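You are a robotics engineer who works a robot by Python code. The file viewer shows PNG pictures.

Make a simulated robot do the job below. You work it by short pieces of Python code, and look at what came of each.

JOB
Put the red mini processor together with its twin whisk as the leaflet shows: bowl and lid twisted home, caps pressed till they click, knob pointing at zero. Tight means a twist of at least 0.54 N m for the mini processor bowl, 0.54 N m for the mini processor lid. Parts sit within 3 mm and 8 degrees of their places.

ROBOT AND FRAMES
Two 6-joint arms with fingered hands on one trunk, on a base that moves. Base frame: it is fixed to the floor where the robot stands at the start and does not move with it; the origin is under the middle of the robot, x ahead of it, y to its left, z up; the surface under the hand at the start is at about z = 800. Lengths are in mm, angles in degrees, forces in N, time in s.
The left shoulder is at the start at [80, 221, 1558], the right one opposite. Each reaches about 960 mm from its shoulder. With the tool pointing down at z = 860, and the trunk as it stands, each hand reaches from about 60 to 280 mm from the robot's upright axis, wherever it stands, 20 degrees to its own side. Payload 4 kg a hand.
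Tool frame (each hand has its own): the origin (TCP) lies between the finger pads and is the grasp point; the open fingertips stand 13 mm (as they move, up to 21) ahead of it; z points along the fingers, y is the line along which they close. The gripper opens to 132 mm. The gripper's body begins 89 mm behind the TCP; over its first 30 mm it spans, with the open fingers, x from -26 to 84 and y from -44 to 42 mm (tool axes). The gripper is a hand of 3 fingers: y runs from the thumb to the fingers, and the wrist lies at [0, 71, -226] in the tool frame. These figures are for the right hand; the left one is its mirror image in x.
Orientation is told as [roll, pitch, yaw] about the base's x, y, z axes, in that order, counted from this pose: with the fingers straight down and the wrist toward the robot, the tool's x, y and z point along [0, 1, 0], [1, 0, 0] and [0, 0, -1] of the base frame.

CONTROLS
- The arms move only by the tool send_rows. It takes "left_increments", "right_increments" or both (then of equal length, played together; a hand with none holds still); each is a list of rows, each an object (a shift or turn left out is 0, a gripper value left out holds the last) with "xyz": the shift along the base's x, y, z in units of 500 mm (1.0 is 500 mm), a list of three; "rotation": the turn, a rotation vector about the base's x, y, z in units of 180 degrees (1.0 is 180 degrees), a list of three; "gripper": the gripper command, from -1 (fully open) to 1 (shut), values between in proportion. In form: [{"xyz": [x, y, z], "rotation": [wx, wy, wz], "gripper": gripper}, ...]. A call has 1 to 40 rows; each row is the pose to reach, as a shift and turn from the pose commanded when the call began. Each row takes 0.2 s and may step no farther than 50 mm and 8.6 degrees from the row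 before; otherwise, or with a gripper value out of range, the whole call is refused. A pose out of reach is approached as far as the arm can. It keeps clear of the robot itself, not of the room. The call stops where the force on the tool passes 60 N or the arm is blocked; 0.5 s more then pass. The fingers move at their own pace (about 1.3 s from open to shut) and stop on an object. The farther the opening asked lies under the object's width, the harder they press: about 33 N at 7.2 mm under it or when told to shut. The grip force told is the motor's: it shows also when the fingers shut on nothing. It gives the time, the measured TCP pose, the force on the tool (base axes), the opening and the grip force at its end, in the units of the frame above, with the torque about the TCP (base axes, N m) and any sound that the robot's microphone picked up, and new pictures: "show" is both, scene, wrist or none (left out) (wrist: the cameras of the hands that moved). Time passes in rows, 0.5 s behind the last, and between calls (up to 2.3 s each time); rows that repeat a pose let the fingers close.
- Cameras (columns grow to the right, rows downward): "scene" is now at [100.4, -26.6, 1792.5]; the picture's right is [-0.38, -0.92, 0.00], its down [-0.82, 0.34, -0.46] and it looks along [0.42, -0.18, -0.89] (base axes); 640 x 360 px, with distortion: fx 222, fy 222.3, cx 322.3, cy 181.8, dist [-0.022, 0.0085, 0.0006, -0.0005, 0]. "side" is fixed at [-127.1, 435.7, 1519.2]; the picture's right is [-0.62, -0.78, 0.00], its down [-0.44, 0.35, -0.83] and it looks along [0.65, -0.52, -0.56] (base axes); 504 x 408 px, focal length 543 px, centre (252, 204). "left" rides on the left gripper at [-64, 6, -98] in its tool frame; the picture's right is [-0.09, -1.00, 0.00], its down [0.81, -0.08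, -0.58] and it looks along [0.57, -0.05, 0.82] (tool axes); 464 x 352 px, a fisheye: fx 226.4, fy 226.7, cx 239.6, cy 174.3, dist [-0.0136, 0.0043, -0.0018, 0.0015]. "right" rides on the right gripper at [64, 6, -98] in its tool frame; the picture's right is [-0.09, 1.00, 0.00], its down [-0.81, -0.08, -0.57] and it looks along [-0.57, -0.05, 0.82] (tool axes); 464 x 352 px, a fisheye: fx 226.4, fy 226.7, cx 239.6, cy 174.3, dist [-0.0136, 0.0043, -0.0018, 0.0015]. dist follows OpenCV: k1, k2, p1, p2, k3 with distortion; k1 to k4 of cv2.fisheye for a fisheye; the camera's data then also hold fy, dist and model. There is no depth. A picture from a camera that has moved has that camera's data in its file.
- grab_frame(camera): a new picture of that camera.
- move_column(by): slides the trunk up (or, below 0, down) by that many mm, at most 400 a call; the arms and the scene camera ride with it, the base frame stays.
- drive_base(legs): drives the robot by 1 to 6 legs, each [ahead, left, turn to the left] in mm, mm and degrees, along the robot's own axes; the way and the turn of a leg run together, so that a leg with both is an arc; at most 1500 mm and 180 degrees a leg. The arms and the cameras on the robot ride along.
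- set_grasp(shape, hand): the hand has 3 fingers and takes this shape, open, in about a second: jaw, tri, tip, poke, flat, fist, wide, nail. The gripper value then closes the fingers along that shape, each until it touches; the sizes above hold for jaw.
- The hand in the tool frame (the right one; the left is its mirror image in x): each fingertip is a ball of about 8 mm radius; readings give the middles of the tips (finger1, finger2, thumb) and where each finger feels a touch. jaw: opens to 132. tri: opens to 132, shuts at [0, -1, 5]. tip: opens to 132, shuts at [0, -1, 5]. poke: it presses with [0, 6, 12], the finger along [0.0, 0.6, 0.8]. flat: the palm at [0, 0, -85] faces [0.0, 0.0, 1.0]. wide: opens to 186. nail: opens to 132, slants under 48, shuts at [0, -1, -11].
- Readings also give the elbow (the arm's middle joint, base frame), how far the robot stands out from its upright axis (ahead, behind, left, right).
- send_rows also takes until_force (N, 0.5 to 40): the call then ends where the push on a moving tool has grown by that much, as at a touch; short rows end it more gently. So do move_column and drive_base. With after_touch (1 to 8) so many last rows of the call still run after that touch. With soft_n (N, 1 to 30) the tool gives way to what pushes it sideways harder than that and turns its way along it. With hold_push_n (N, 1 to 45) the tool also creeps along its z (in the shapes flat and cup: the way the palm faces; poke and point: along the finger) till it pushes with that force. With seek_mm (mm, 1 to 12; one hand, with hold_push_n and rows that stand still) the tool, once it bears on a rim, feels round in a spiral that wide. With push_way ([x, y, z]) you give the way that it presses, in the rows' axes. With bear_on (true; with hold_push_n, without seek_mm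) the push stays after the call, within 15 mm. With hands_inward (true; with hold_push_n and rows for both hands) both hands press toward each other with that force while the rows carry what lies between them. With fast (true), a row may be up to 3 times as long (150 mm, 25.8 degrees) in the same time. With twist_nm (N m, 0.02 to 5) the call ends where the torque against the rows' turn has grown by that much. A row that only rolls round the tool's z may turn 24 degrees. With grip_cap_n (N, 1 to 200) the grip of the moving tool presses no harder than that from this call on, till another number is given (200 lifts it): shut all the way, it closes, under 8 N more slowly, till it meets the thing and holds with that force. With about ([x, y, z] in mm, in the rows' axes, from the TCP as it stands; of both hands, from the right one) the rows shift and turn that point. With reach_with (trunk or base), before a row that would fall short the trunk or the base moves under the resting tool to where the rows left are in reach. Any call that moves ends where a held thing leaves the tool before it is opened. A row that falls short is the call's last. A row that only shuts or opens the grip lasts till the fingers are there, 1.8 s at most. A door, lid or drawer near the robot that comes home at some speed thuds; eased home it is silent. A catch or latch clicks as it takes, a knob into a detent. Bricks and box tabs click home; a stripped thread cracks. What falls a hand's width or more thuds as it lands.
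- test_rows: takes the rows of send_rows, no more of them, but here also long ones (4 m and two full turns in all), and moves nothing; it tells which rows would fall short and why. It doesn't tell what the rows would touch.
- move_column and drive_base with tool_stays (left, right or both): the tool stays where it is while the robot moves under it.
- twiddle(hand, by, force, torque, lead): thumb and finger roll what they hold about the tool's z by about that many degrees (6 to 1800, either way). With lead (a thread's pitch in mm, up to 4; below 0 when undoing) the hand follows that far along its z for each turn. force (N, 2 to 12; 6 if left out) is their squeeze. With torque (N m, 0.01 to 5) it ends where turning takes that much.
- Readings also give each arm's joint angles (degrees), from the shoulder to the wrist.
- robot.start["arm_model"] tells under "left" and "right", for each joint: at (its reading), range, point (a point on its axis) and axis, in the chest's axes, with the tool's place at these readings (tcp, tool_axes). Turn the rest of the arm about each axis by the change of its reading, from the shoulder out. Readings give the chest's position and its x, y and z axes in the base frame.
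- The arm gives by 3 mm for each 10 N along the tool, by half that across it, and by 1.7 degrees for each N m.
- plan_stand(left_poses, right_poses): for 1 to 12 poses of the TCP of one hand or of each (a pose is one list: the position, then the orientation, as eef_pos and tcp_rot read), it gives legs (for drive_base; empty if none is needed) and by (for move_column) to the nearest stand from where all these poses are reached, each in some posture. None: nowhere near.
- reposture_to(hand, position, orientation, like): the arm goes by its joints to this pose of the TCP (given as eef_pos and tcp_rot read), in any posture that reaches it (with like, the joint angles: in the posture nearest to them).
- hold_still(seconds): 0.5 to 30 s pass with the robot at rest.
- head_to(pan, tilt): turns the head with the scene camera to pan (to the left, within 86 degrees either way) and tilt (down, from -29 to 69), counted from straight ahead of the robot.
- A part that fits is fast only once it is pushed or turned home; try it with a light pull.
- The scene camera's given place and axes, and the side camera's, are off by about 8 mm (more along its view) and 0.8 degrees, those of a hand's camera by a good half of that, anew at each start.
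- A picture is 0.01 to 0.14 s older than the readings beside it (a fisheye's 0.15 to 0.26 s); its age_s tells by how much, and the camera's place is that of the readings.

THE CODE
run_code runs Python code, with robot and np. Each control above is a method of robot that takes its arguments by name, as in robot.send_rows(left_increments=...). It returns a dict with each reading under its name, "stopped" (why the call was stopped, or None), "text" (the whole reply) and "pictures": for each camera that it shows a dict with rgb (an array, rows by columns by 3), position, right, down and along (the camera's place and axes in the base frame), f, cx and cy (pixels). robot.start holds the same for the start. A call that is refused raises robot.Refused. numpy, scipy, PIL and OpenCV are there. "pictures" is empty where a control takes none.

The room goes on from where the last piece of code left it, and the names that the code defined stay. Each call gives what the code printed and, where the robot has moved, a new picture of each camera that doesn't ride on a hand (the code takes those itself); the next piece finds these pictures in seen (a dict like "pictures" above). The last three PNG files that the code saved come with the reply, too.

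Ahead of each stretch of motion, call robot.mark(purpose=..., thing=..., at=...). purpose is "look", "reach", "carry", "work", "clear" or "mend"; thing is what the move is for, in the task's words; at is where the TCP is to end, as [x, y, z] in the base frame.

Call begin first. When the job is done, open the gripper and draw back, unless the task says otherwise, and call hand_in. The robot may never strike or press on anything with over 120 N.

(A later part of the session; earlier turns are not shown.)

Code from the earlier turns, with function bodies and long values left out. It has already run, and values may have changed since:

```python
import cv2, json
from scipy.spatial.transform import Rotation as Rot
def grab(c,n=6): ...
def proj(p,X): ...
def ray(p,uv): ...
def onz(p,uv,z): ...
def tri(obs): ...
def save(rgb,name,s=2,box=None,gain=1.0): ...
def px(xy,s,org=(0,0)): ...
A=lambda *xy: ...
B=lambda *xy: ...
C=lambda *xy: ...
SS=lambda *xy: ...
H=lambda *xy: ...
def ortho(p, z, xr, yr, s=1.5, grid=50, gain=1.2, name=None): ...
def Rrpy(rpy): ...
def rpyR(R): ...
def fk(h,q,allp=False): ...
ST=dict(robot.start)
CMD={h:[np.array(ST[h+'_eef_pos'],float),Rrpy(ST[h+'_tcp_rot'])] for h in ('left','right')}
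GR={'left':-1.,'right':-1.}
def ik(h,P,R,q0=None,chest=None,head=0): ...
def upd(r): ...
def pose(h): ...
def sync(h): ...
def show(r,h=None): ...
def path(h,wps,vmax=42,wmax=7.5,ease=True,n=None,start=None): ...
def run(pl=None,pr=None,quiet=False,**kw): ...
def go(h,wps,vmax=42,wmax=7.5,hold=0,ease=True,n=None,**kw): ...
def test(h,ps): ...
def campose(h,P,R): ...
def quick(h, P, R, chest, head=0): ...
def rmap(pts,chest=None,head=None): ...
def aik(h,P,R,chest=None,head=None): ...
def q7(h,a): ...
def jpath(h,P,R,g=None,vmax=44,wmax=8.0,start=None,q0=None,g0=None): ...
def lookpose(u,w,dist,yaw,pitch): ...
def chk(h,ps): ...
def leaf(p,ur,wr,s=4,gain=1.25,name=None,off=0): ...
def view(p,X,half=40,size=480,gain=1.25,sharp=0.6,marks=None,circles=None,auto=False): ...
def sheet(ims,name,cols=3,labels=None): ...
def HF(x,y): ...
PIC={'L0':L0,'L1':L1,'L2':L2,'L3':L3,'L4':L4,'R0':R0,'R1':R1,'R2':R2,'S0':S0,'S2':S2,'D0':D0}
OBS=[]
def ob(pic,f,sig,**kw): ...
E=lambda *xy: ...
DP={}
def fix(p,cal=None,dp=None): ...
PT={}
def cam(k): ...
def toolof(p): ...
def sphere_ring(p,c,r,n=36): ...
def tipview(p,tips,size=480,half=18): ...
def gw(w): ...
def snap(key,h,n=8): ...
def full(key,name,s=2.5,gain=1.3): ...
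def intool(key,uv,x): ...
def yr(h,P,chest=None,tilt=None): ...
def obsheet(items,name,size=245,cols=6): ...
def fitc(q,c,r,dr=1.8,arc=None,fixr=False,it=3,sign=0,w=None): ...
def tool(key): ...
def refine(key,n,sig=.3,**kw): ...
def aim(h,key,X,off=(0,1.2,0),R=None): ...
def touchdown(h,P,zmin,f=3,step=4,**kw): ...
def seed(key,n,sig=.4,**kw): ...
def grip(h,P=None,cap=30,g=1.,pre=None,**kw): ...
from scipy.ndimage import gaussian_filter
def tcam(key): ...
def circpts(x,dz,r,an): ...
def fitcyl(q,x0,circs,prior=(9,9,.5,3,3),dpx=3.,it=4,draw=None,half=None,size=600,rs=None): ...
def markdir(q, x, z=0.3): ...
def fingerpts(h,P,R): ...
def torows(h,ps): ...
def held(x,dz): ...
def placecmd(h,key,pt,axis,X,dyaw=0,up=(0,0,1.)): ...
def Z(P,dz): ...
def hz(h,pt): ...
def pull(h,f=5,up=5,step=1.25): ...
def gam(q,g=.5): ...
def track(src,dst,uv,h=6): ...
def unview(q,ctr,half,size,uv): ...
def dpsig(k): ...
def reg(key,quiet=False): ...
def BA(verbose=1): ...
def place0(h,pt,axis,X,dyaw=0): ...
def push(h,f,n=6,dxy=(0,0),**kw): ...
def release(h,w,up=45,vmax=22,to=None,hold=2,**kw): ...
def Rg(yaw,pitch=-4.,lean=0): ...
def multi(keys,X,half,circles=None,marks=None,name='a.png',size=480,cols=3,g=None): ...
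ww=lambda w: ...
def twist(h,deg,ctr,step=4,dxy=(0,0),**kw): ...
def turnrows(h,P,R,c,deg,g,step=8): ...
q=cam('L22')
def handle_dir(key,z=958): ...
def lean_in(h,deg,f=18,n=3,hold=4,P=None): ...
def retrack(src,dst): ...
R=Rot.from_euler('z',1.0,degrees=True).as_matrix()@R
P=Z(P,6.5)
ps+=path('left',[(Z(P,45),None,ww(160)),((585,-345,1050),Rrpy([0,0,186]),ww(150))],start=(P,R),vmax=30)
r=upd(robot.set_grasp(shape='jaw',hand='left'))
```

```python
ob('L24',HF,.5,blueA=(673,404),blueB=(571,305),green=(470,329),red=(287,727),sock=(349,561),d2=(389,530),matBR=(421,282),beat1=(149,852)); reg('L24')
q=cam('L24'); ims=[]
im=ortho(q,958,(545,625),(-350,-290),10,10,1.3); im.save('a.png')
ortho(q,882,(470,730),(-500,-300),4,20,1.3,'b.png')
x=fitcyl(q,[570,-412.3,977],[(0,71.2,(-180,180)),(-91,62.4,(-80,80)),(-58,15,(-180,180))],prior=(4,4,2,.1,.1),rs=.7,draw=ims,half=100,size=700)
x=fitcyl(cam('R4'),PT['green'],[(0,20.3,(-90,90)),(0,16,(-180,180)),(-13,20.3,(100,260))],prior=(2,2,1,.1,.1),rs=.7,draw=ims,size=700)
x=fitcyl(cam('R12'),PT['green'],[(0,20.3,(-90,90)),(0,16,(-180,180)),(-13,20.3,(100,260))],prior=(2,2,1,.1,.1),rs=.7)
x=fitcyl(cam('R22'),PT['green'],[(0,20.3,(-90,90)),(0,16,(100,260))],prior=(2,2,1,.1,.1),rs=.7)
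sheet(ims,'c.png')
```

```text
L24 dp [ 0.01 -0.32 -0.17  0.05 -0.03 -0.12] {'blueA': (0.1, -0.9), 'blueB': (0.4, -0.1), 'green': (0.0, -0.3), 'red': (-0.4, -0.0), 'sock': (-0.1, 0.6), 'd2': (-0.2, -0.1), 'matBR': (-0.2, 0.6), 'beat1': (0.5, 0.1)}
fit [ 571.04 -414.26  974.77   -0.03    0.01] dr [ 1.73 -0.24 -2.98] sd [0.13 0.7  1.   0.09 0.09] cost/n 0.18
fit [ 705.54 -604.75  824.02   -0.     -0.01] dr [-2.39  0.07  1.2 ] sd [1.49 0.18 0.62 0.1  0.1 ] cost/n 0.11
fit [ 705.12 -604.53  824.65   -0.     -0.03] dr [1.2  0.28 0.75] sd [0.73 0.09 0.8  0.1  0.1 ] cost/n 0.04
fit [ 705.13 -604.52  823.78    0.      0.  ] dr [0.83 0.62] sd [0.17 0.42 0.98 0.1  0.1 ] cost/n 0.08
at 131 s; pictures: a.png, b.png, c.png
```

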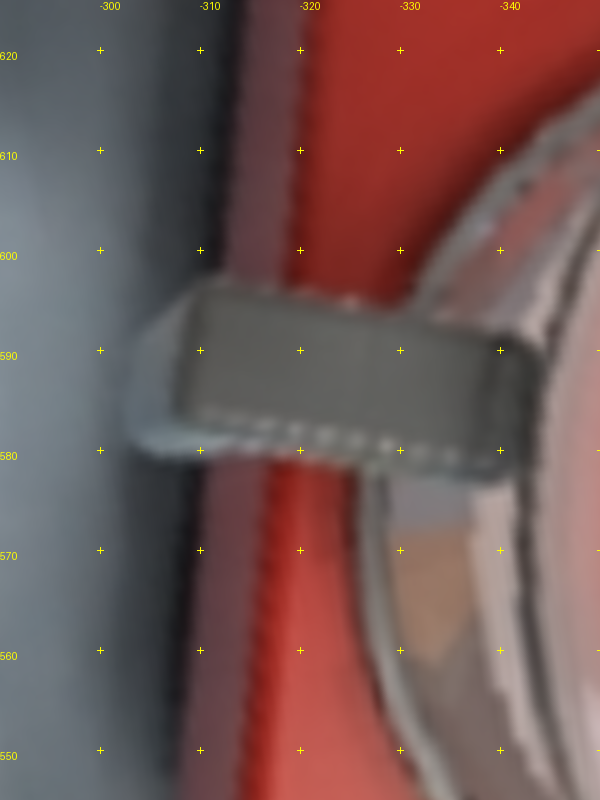

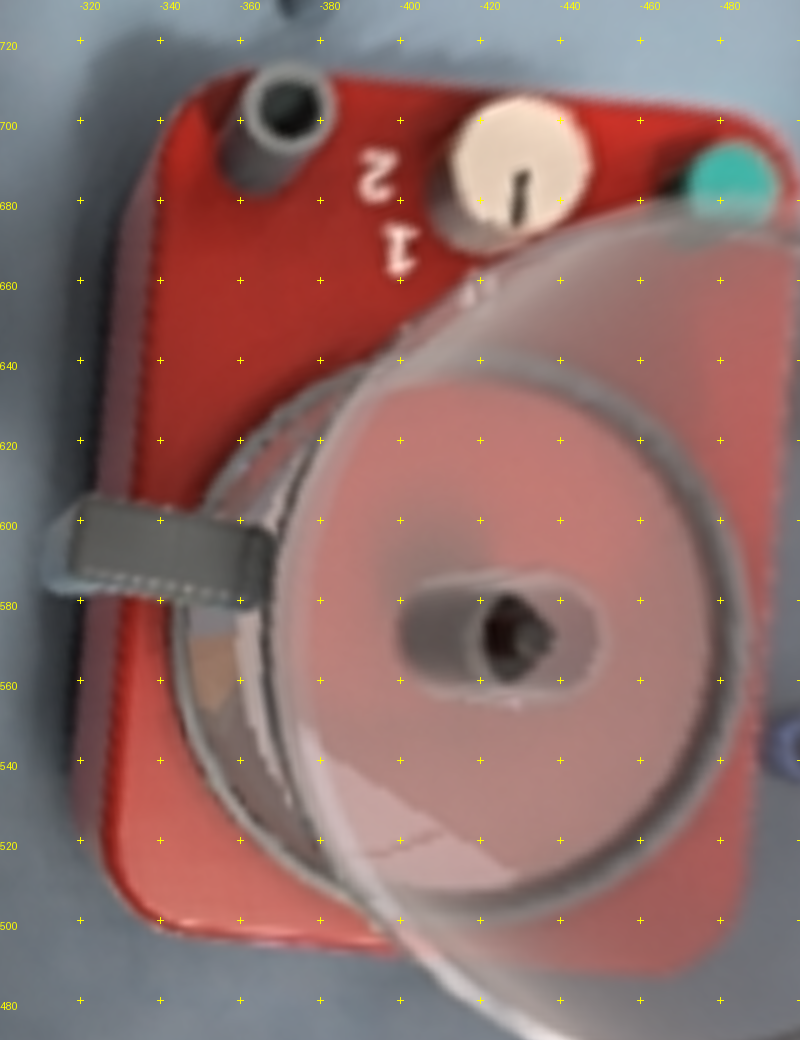

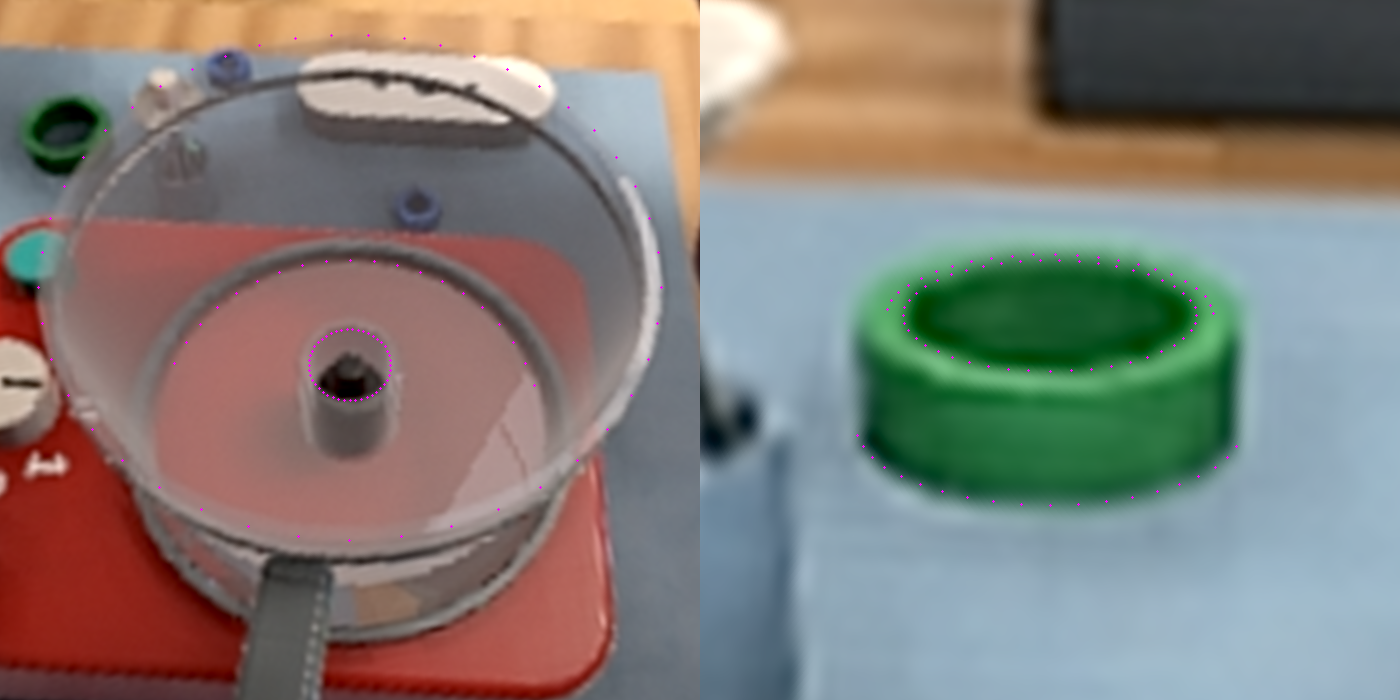

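```python
AX=np.array([570.3,-412.3]); sync('right')
Rr=Rg(222,-3); Pr=np.array([705.1,-604.5,828])-Rr@np.array([0,1.4,6])
pr=path('right',[(Z(Pr,45),Rr,gw(66)),(Pr,Rr,gw(60))],vmax=22); assert chk('right',pr)
Rl=Rg(215,-3); Pl=np.array([580.8,47,905])-Rl@np.array([0,2,6])
pl=path('left',[((590,-150,1010),Rg(200,-2),gw(80)),((582,30,950),Rl,gw(52)),(Pl,Rl,gw(50))],vmax=42); assert chk('left',pl)
robot.mark(purpose='reach',thing='green ring (right hand), spindle (left hand)',at=list(Z(Pr,-6)))
N=max(len(pl),len(pr))+2; r=run(pl+[pl[-1]]*(N-len(pl)),pr)
snap('R25','right'); snap('L25','left'); full('R25','a.png'); full('L25','b.png')
xg=fitcyl(tcam('R25'),(0,-1.4,-9,3,0),[(0,21.3,(-90,90)),(0,16.4,(-180,180)),(-13,21.2,(100,260))],prior=(4,4,1,.3,.3),rs=.3,draw='c.png')
```

```text
right reach margin 68 bend max 88 roll 115..128
left reach margin 229 bend max 103 roll 146..153
t=134.3 stop=None
 left pos [583.0, 47.8, 907.1] rot [0.1, -3.1, -145.1] F [0.2, 0.1, -0.8] T [-0.01, -0.03, 0.0] w 49.2 g 0.0 q [8.2, 1.5, 0.0, 115.6, -18.0, -84.5, -152.5]
 right pos [705.7, -602.7, 833.4] rot [0.0, -3.2, -138.1] F [0.6, 0.0, 0.5] T [0.0, -0.01, 0.02] w 59.8 g 0.1 q [15.6, 29.7, 0.0, 63.7, 32.9, -76.2, 115.1]
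  left_mean force: [0.3, 0.32, -0.27]
  right_mean force: [0.09, -0.01, -0.04]
  left joints allow a turn about the tool's z of: [20.0, -60.0]
  right joints allow a turn about the tool's z of: [50.0, -60.0]
R25 tcp [ 706.3 -603.8  833.6] read-cam [-1.3  2.2 -0.4] tcp-cmd [-0.  -0.4 -0.3]
L25 tcp [583.6  47.4 907.3] read-cam [-1.3  0.8 -0.4] tcp-cmd [ 0.9 -0.9 -3.6]
fit [-0.34 -1.66 -8.99  3.1   0.15] dr [-0.03 -0.07  0.07] sd [0.43 0.06 0.68 0.26 0.27] cost/n 0.07
at 134 s; pictures: scene, side, a.png, b.png, c.png
```

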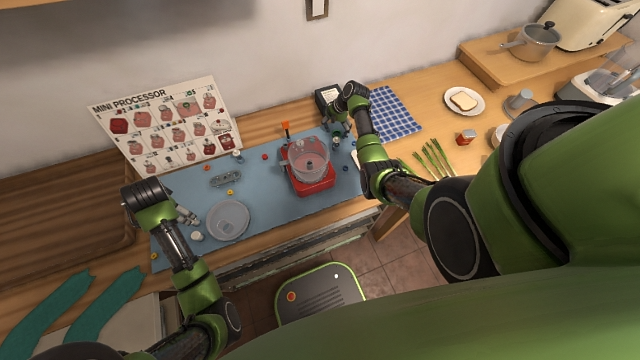

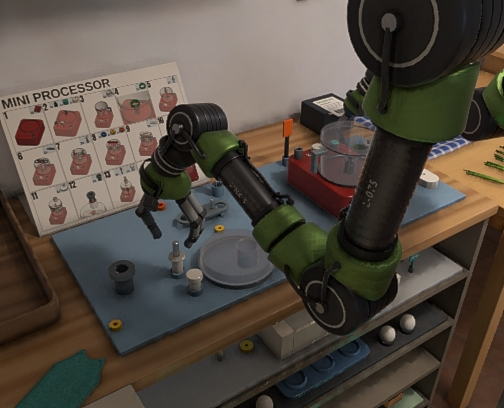

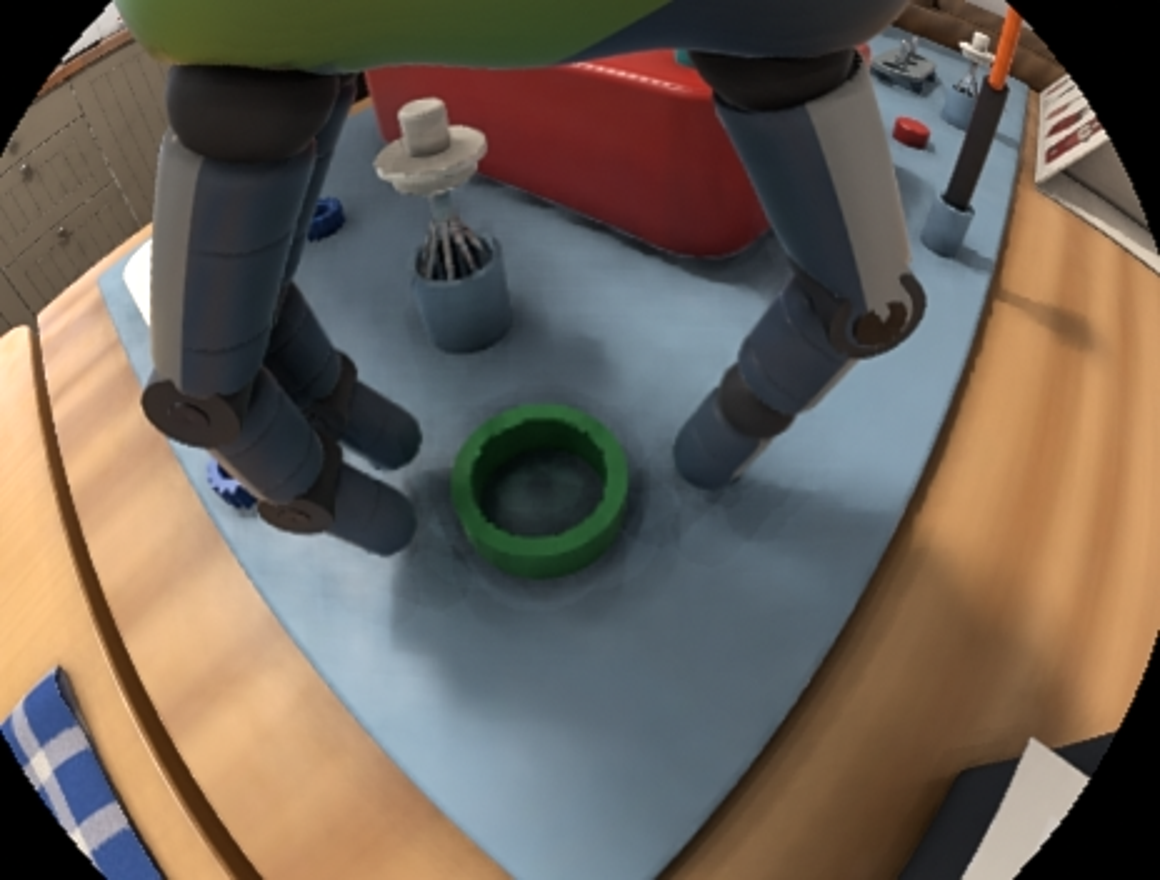

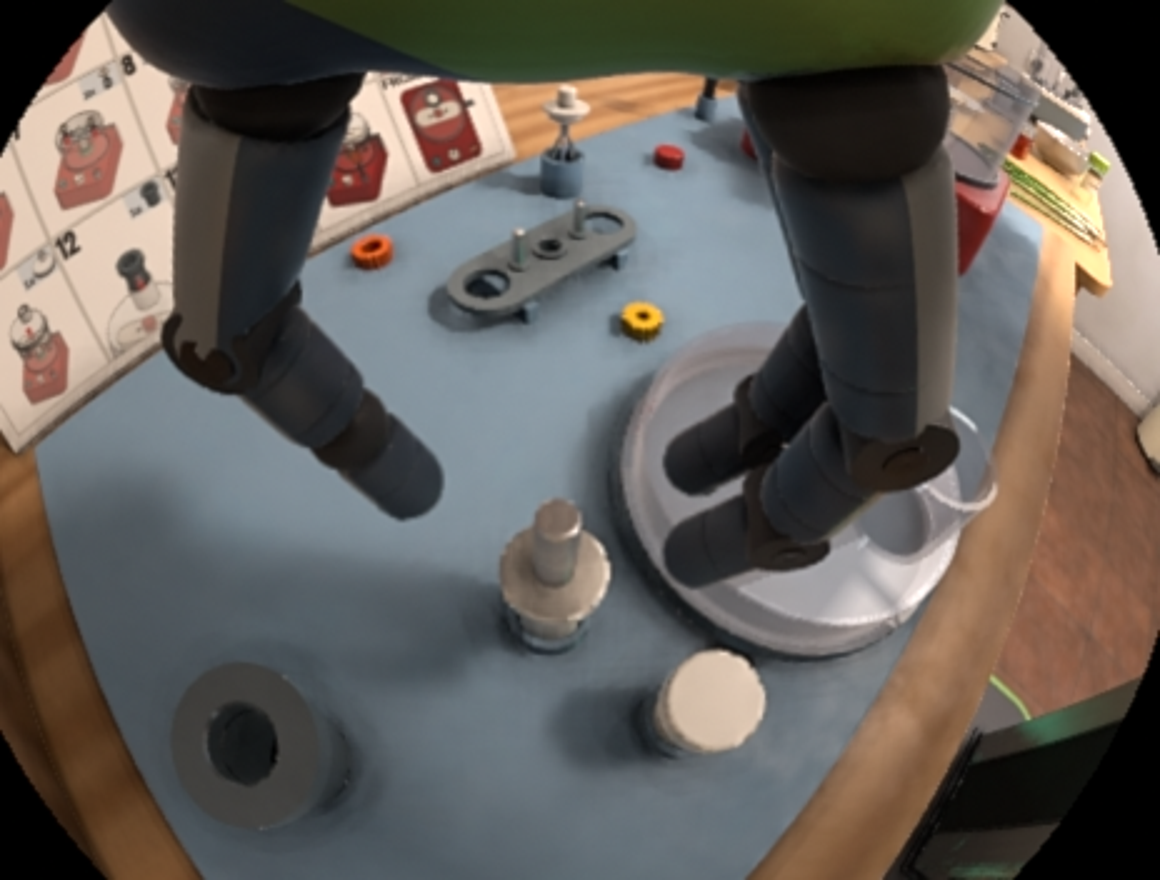

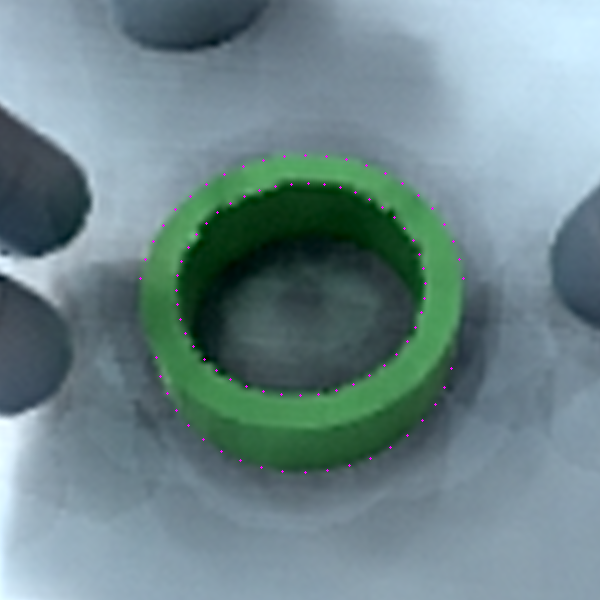

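```python
P,R=CMD['right']; P=P+R@np.array([-.3,.3,0])
ps=[[Z(P,-d),R,gw(54)] for d in(3,5,7,9,11,13)]
r=run(None,ps,until_force=2.5)
P,R=CMD['right']
r=run(None,[[Z(P,-.2),R,gw(48)],[Z(P,-.5),R,1],[Z(P,-.5),R,1],[Z(P,-.5),R,1]],grip_cap_n=16); print(r['right_fingertips'])
snap('R26','right'); full('R26','a.png')
RING=[(0,21.3,(-40,60)),(0,16.4,(-180,180)),(-13,21.2,(150,255))]
xg=fitcyl(tcam('R26'),(0,-1.4,-2,3,0),RING,prior=(4,4,1,3,3),rs=.15,draw='c.png')
```

```text
t=135.8 stop=stopped in row 5 (right hand): the force on the tool changed by as much as was asked; the commanded pose now lies on the row's line, as far along as the tool got
 right pos [706.6, -602.2, 828.7] rot [0.2, -3.1, -138.1] F [-1.0, -0.6, 1.8] T [0.05, -0.06, 0.03] w 52.7 g 0.0 q [15.5, 29.6, 0.0, 63.0, 33.1, -75.4, 114.6]
  right_touch: [None, None, [-0.8, -38.9, 15.2]]
  right joints allow a turn about the tool's z of: [50.0, -60.0]
  stopped in row 5 (right hand): the force on the tool changed by as much as was asked; the commanded pose now lies on the row's line, as far along as the tool got
t=137.0 stop=None
 right pos [706.4, -602.8, 827.1] rot [0.0, -3.3, -138.1] F [0.1, 0.0, 0.3] T [-0.02, -0.04, 0.02] w 38.4 g 10.7 q [15.5, 29.6, 0.0, 62.9, 33.0, -75.3, 114.6]
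  left_mean force: [-0.19, 0.41, 0.69]
  right_mean force: [-0.29, -0.25, 0.31]
  right_touch: [[9.7, 20.7, 3.7], [-9.3, 20.9, 3.5], [1.2, -17.7, 3.2]]
  right joints allow a turn about the tool's z of: [50.0, -60.0]
[[12.1, 26.6, 5.2], [-11.5, 25.4, 5.9], [0.5, -25.6, 3.6]]
R26 tcp [ 705.8 -602.7  827.6] read-cam [ 1.1 -0.1 -1. ] tcp-cmd [-0.8 -0.5 -0.6]
fit [ 1.11 -2.99 -2.53  3.36  1.58] dr [ 0.06 -0.15 -0.  ] sd [0.3  0.08 0.48 0.61 0.6 ] cost/n 0.07
at 137 s; pictures: scene, side, a.png, c.png
```

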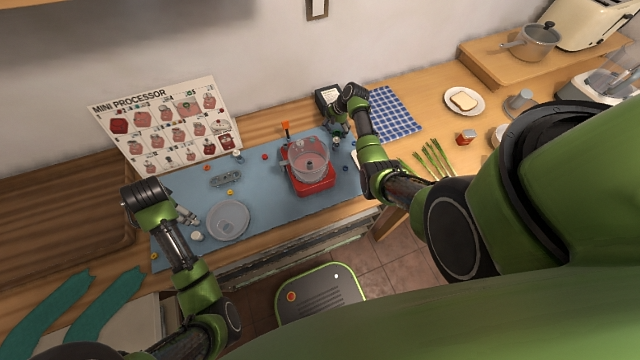

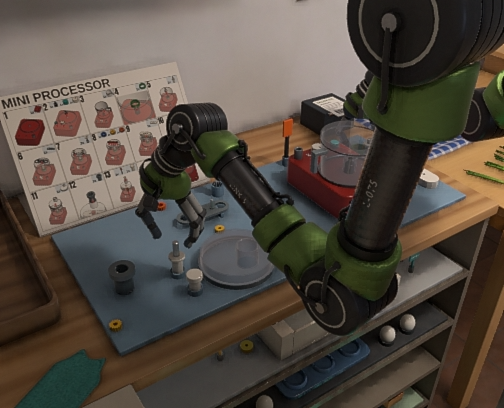

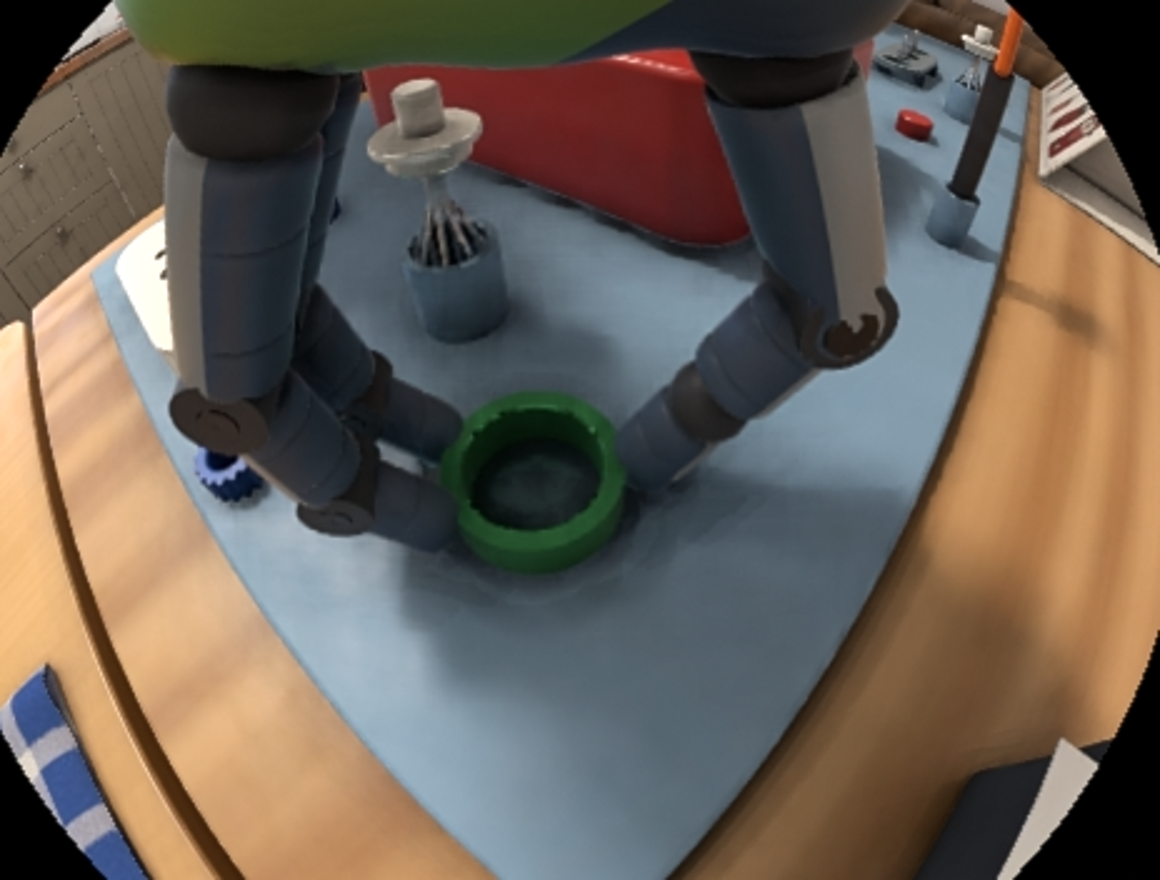

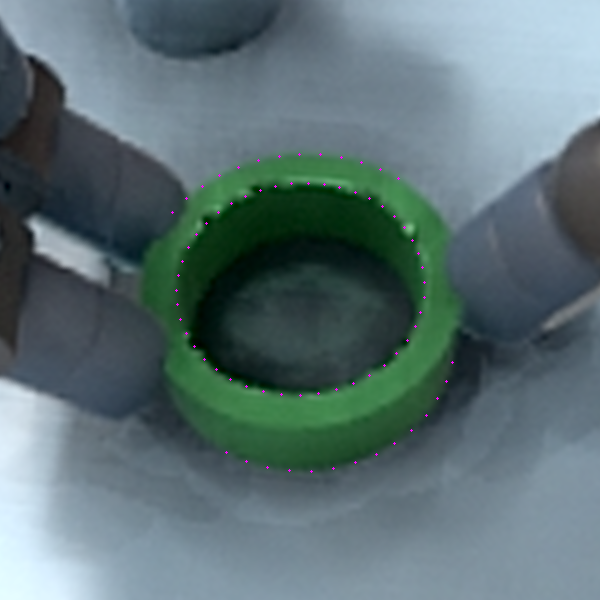

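```python
gp,ga=held([0.8,-3,-2.6,3.3,0.8],-13); P,R=CMD['right']
Rf=Rg(222,-3.3); Pf=np.array([*AX,945])-Rf@gp; print(Pf)
p=path('right',[(Z(P,12),None),(Z(P,110),None),((650,-520,1015),Rf),(Z(Pf,52),Rf),(Pf,Rf)],vmax=38); assert chk('right',p)
robot.mark(purpose='carry',thing='green ring onto the bowl\'s centre tube',at=list(Z(Pf,-59)))
r=run(None,p+[p[-1]]*2); print(r['right_fingertips'])
snap('R27','right'); full('R27','a.png')
xg=fitcyl(tcam('R27'),xg,RING,prior=(4,4,.7,3,3),rs=.15,draw='c.png',half=45)
```

```text
[ 572.22300656 -409.73611949  960.42173086]
right reach margin 76 bend max 104 roll 116..150
t=140.2 stop=None
 right pos [569.8, -409.9, 959.5] rot [-0.1, -3.4, -138.0] F [0.7, -0.6, 0.4] T [0.04, -0.02, 0.0] w 37.0 g 10.8 q [-4.6, 8.4, 0.0, 116.7, 23.5, -95.4, 147.0]
  left_mean force: [0.36, 0.18, 0.05]
  right_mean force: [0.34, 0.02, -0.16]
  right_touch: [[10.1, 21.3, 5.4], [-8.8, 20.9, 5.3], [1.1, -18.0, 2.5]]
  right joints allow a turn about the tool's z of: [20.0, -40.0]
[[12.1, 26.6, 5.2], [-11.5, 25.4, 5.9], [0.5, -25.6, 3.6]]
R27 tcp [ 570.1 -410.7  959.5] read-cam [-0.6  1.5  0. ] tcp-cmd [-2.1 -0.9 -0.9]
fit [ 1.26 -2.56 -2.77  3.    0.27] dr [-0.03 -0.04 -0.01] sd [0.28 0.08 0.46 0.58 0.66] cost/n 0.12
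at 140 s; pictures: scene, side, a.png, c.png
```

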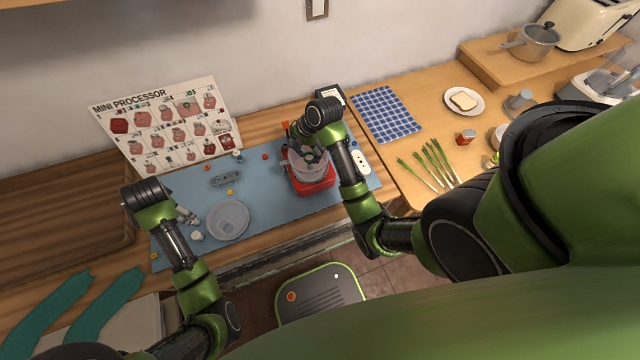

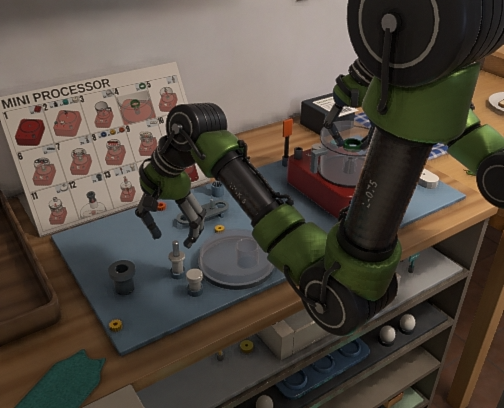

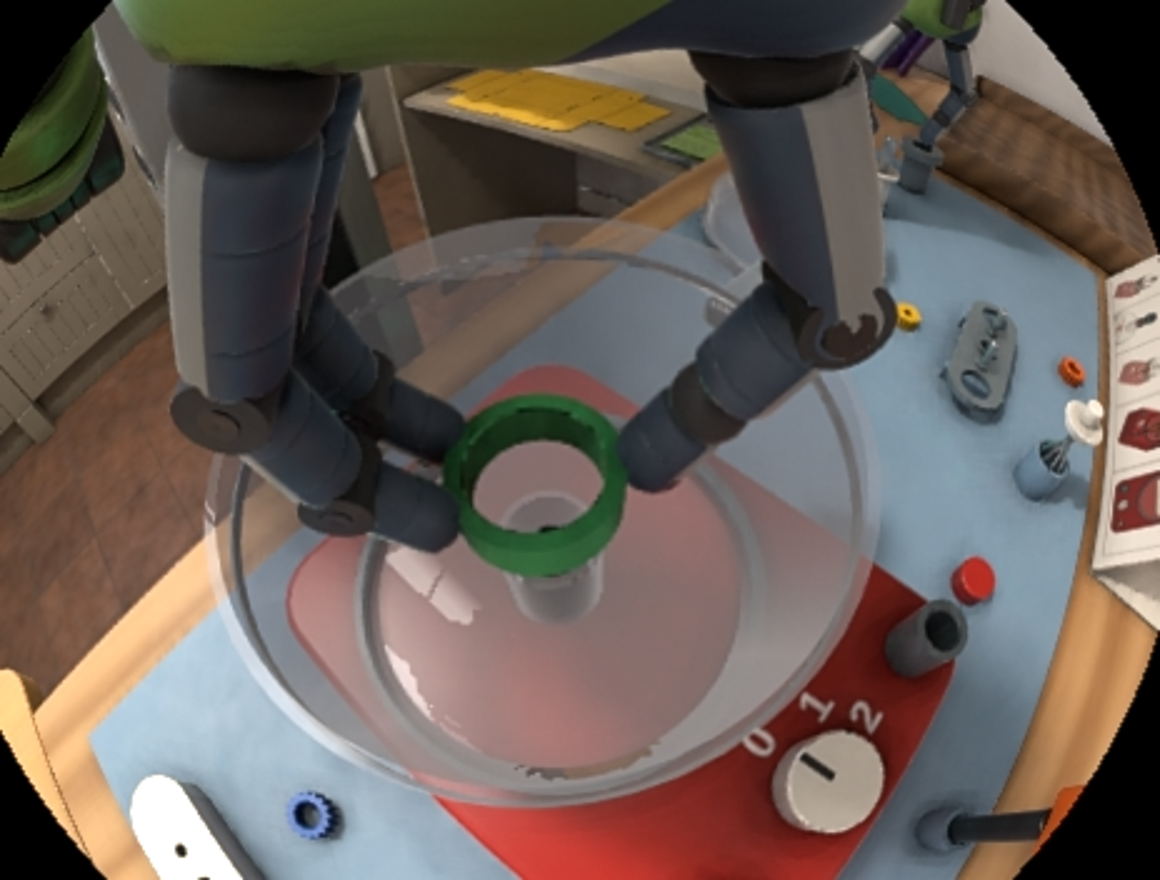

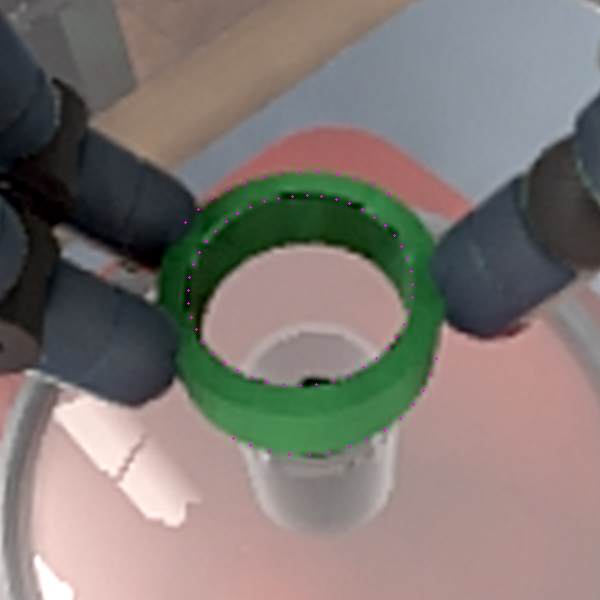

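```python
ob('R27',HF,.5,sock=(942,630),d2=(866,716),blueA=(309,815),covN=(181,850),red=(975,578),y2=(909,313),org=(1073,369)); reg('R27')
ims=[];q=cam('R27')
x=fitcyl(q,[*AX,885.5],[(0,62.4,(50,310))],prior=(4,4,.5,.1,.1),rs=.5,draw=ims,half=90,size=700)
x=fitcyl(q,[*AX,920],[(0,15,(-60,60)),(0,15,(110,135)),(0,15,(225,250)),(-34.5,15.2,(100,260))],prior=(2,2,3,.1,.1),rs=.5,draw=ims,half=35,size=700,dpx=2)
sheet(ims,'a.png')
gp,ga=held(xg,-13); Pm,Rm=tool('R27'); print(Pm+Rm@gp,Rm@ga)
```

```text
R27 dp [ 0.61  1.01  1.1   0.01 -0.04 -0.04] {'sock': (-0.5, 0.4), 'd2': (-0.0, 0.1), 'blueA': (-0.0, 0.0), 'covN': (0.2, 0.0), 'red': (-0.2, -0.2), 'y2': (0.4, -0.1), 'org': (-0.1, -0.2)}
fit [ 569.74 -411.83  885.62    0.     -0.  ] dr [0.34] sd [0.2  0.21 0.47 0.1  0.1 ] cost/n 0.04
fit [ 569.74 -411.68  918.07    0.01    0.  ] dr [-0.76  0.08 -0.03  0.24] sd [0.58 0.56 1.77 0.1  0.1 ] cost/n 0.14
[ 569.51794345 -412.34293352  944.95851671] [ 0.00810018 -0.0002498   0.99996716]
at 140 s; pictures: a.png
```

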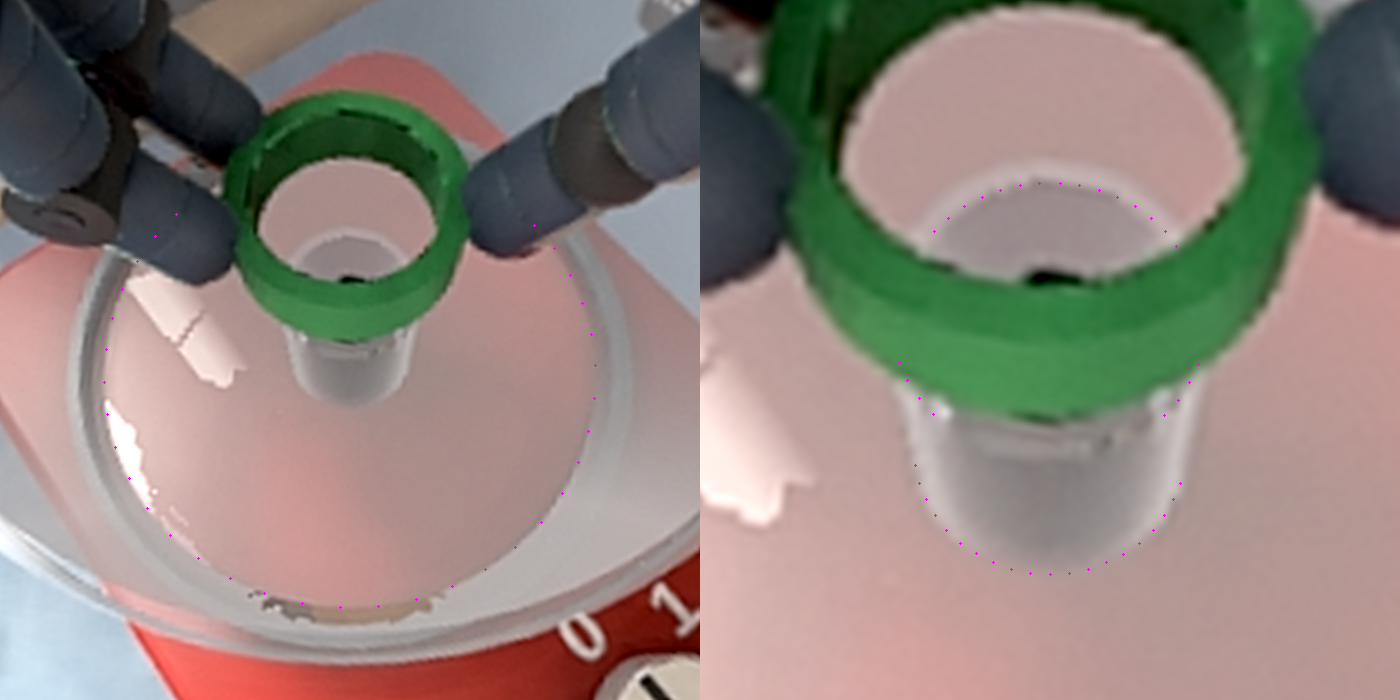

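```python
AX=np.array([569.9,-412.0])
P=CMD['right'][0]+[0.3,.5,0]
go('right',[(Z(P,-15),None)],vmax=10,ease=False)
r=touchdown('right',Z(P,-15),P[2]-68,4,4.5); print('ring bottom',hz('right',gp),r['right_fingertips'])
snap('R28','right'); full('R28','a.png')
```

```text
t=140.9 stop=None
 right pos [572.3, -410.3, 945.1] rot [-0.1, -3.4, -138.1] F [0.4, -0.1, 0.4] T [-0.04, -0.01, -0.01] w 37.0 g 11.2 q [-4.5, 7.6, 0.0, 115.0, 23.5, -93.1, 146.0]
  right_touch: [[9.9, 21.8, 4.9], [-8.2, 21.2, 5.7], [0.5, -17.8, 2.7]]
  right joints allow a turn about the tool's z of: [20.0, -40.0]
t=143.2 stop=stopped in row 9 (right hand): the force on the tool changed by as much as was asked; the commanded pose now lies on the row's line, as far along as the tool got
 right pos [571.5, -408.8, 914.4] rot [0.0, -3.1, -138.0] F [-3.3, -0.8, -0.7] T [0.03, -0.05, 0.06] w 37.0 g 13.9 q [-4.6, 5.6, 0.0, 111.9, 23.5, -88.3, 143.8]
  right_touch: [[10.0, 22.2, 5.4], [-7.9, 21.5, 4.3], [2.0, -17.0, 3.0]]
  right joints allow a turn about the tool's z of: [20.0, -50.0]
  stopped in row 9 (right hand): the force on the tool changed by as much as was asked; the commanded pose now lies on the row's line, as far along as the tool got
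ring bottom [ 570.3 -411.5  898.8] [[12.1, 26.6, 5.2], [-11.5, 25.4, 5.9], [0.0, -24.0, 2.8]]
R28 tcp [ 571.3 -409.4  914.1] read-cam [0.4 1.2 0.5] tcp-cmd [-0.2 -0.6 -0.3]
at 143 s; pictures: scene, side, a.png
```

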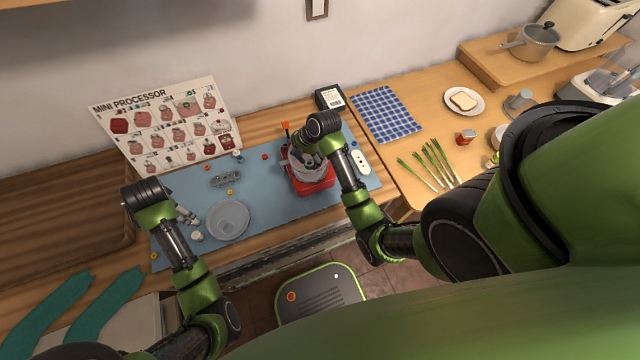

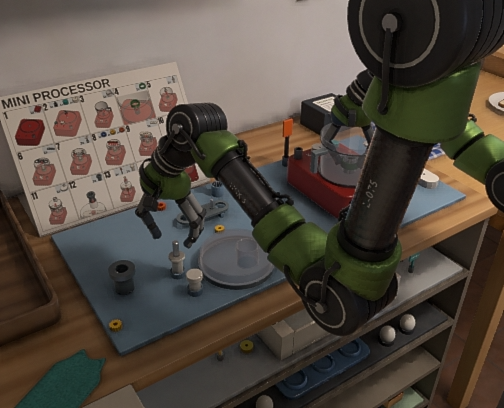

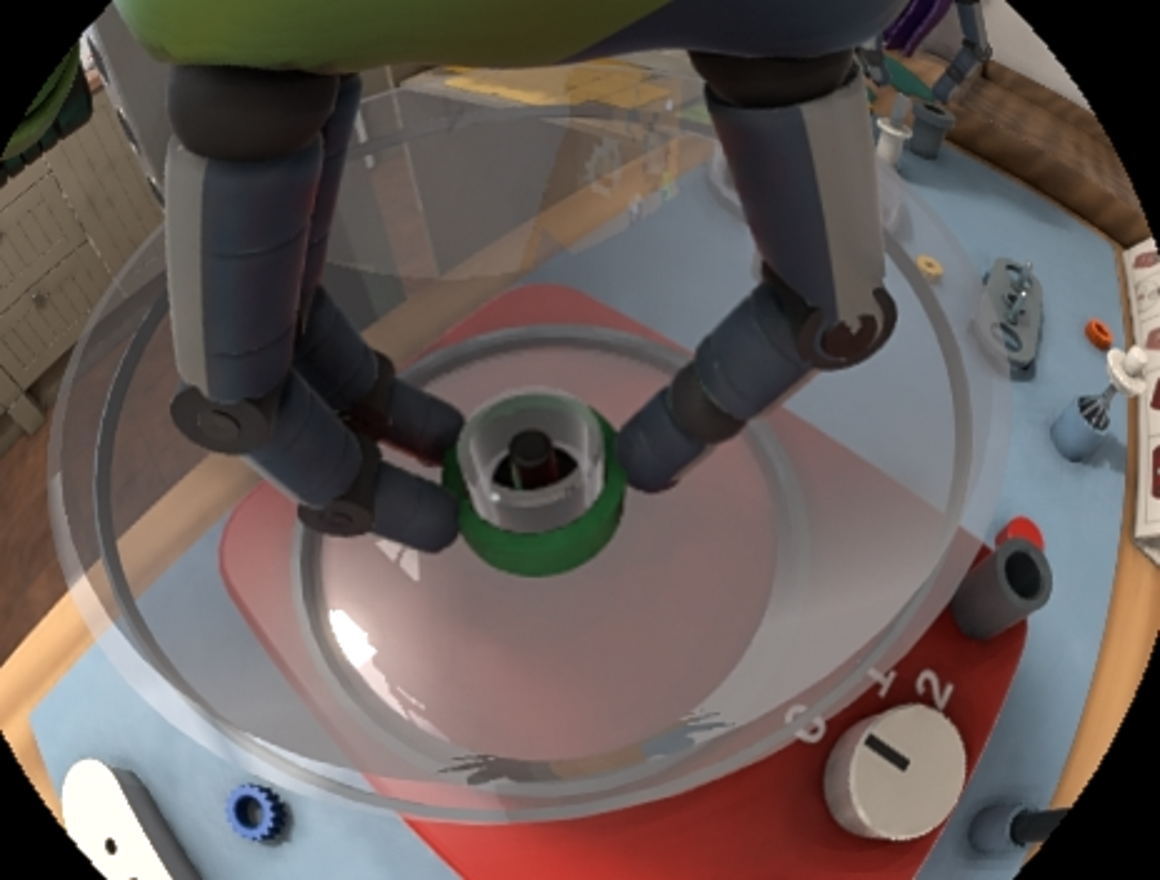

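```python
P,R=CMD['right']; c=P+R@gp+[-.6,-.3,6]; D=R@Rot.from_euler('x',-3,degrees=True).as_matrix()@R.T
R2_=D@R; P2=c+D@(P+[-.6,-.3,0]-c)
ps=[[P2,R2_,1]]+[[Z(P2,-d),R2_,1] for d in np.arange(3,22,3)]
r=run(None,ps,until_force=6); print('ring bottom',hz('right',gp),r['right_fingertips'])
snap('R29','right'); full('R29','a.png')
```

```text
t=144.3 stop=stopped in row 3 (right hand): the force on the tool changed by as much as was asked; the commanded pose now lies on the row's line, as far along as the tool got
 right pos [571.3, -410.1, 914.9] rot [-0.2, -4.2, -137.7] F [-3.5, -0.8, -0.2] T [0.14, -0.16, 0.06] w 35.9 g 16.3 q [-4.9, 6.2, 0.0, 111.5, 22.9, -89.4, 144.1]
  right_touch: [[9.2, 21.9, 5.4], [-7.4, 21.0, 4.8], [2.2, -19.0, 3.6]]
  right joints allow a turn about the tool's z of: [20.0, -50.0]
  stopped in row 3 (right hand): the force on the tool changed by as much as was asked; the commanded pose now lies on the row's line, as far along as the tool got
ring bottom [ 569.8 -413.   899.3] [[12.2, 25.9, 4.4], [-12.2, 25.5, 5.8], [0.0, -24.0, 2.8]]
R29 tcp [ 571.  -409.7  915.1] read-cam [ 0.5 -0.9 -0.4] tcp-cmd [-0.3  0.4  0.2]
at 144 s; pictures: scene, side, a.png
```

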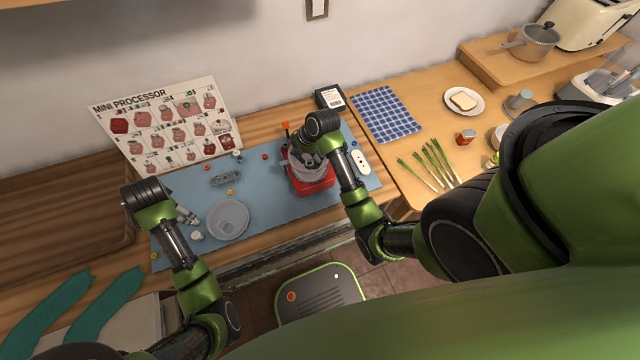

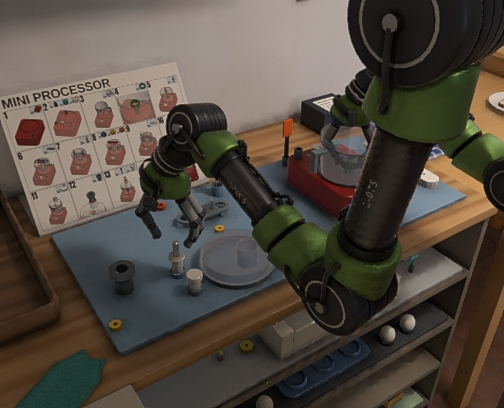

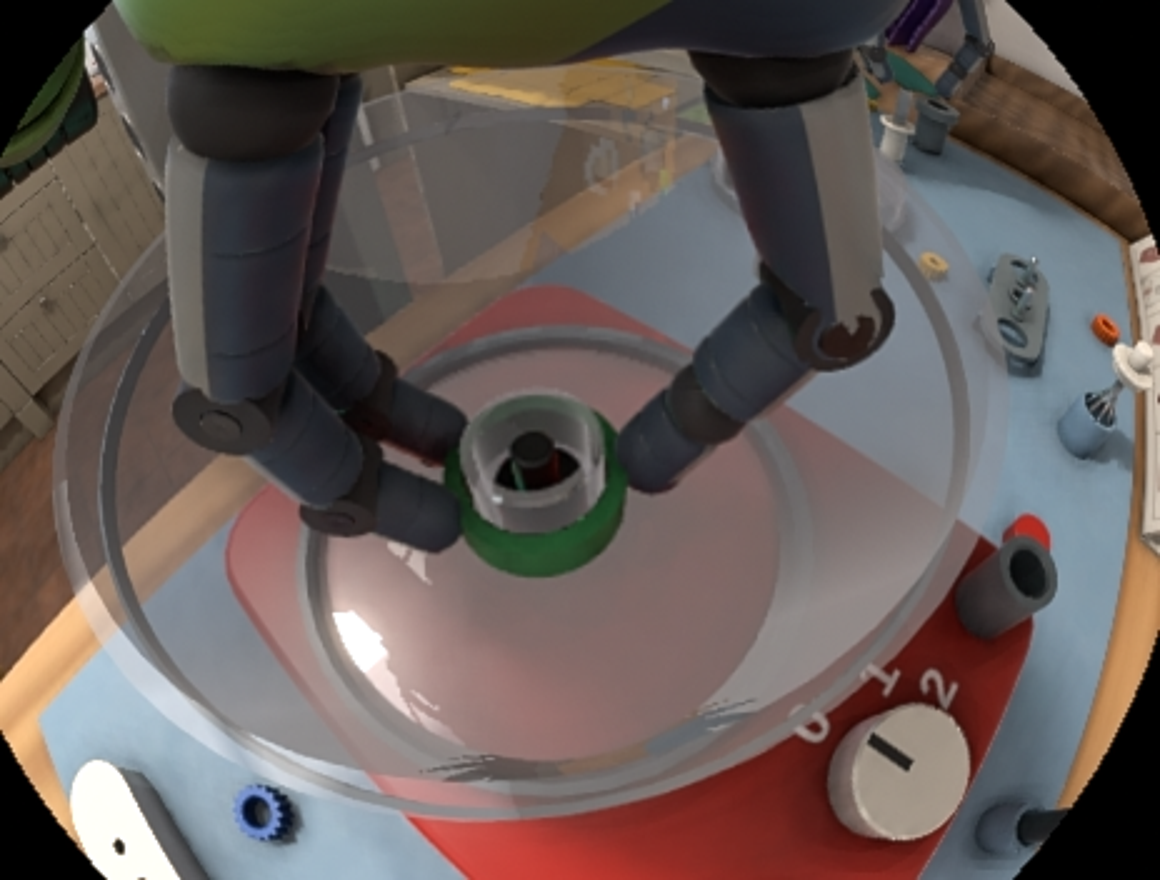

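```python
print(ST['text'])
snap('R30','right'); full('R30','a.png')
```

```text
time_s: 144.3
left_eef_pos: [582.5, 48.7, 907.8]
left_tcp_rot: [0.1, -3.0, -145.0]
left_ft_force: [-0.2, 0.0, 0.1]
left_torque: [-0.01, 0.02, -0.02]
left_width: 49.2
left_grasp_force: 0.0
left_shape: jaw
left_fingertips: [[-12.6, 33.6, 5.0], [12.0, 33.2, 4.7], [-0.5, -34.5, 4.0]]
left_joint angles: [8.2, 1.7, 0.0, 115.4, -18.0, -84.5, -152.6]
left_elbow: [211.2, -5.8, 1015.2]
right_eef_pos: [571.3, -410.1, 914.9]
right_tcp_rot: [-0.2, -4.2, -137.7]
right_ft_force: [-3.5, -0.8, -0.2]
right_torque: [0.14, -0.16, 0.06]
right_width: 35.9
right_grasp_force: 16.3
right_shape: jaw
right_fingertips: [[12.2, 25.9, 4.4], [-12.2, 25.5, 5.8], [0.0, -24.0, 2.8]]
right_touch: [[9.2, 21.9, 5.4], [-7.4, 21.0, 4.8], [2.2, -19.0, 3.6]]
right_joint angles: [-4.9, 6.2, 0.0, 111.5, 22.9, -89.4, 144.1]
right_elbow: [208.5, -449.9, 1022.6]
right joints allow a turn about the tool's z of: [20.0, -50.0]
trunk travel left (down, up): [-642.0, 198.0]
robot x, y, heading: [66.9, -226.7, -4.6]
stands out: [589.0, 290.0, 386.0, 298.0]
chest position: [70.4, -225.5, 1390.2]
chest axes: [[0.9973, -0.0729, -0.0016], [0.0729, 0.9973, 0.0], [0.0016, -0.0001, 1.0]]
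head pan, tilt: [-22.4, 62.5]
stopped in row 3 (right hand): the force on the tool changed by as much as was asked; the commanded pose now lies on the row's line, as far along as the tool got
R30 tcp [ 571.  -409.7  915.1] read-cam [ 0.5 -0.9 -0.4] tcp-cmd [-0.3  0.4  0.2]
at 144 s; pictures: a.png
```

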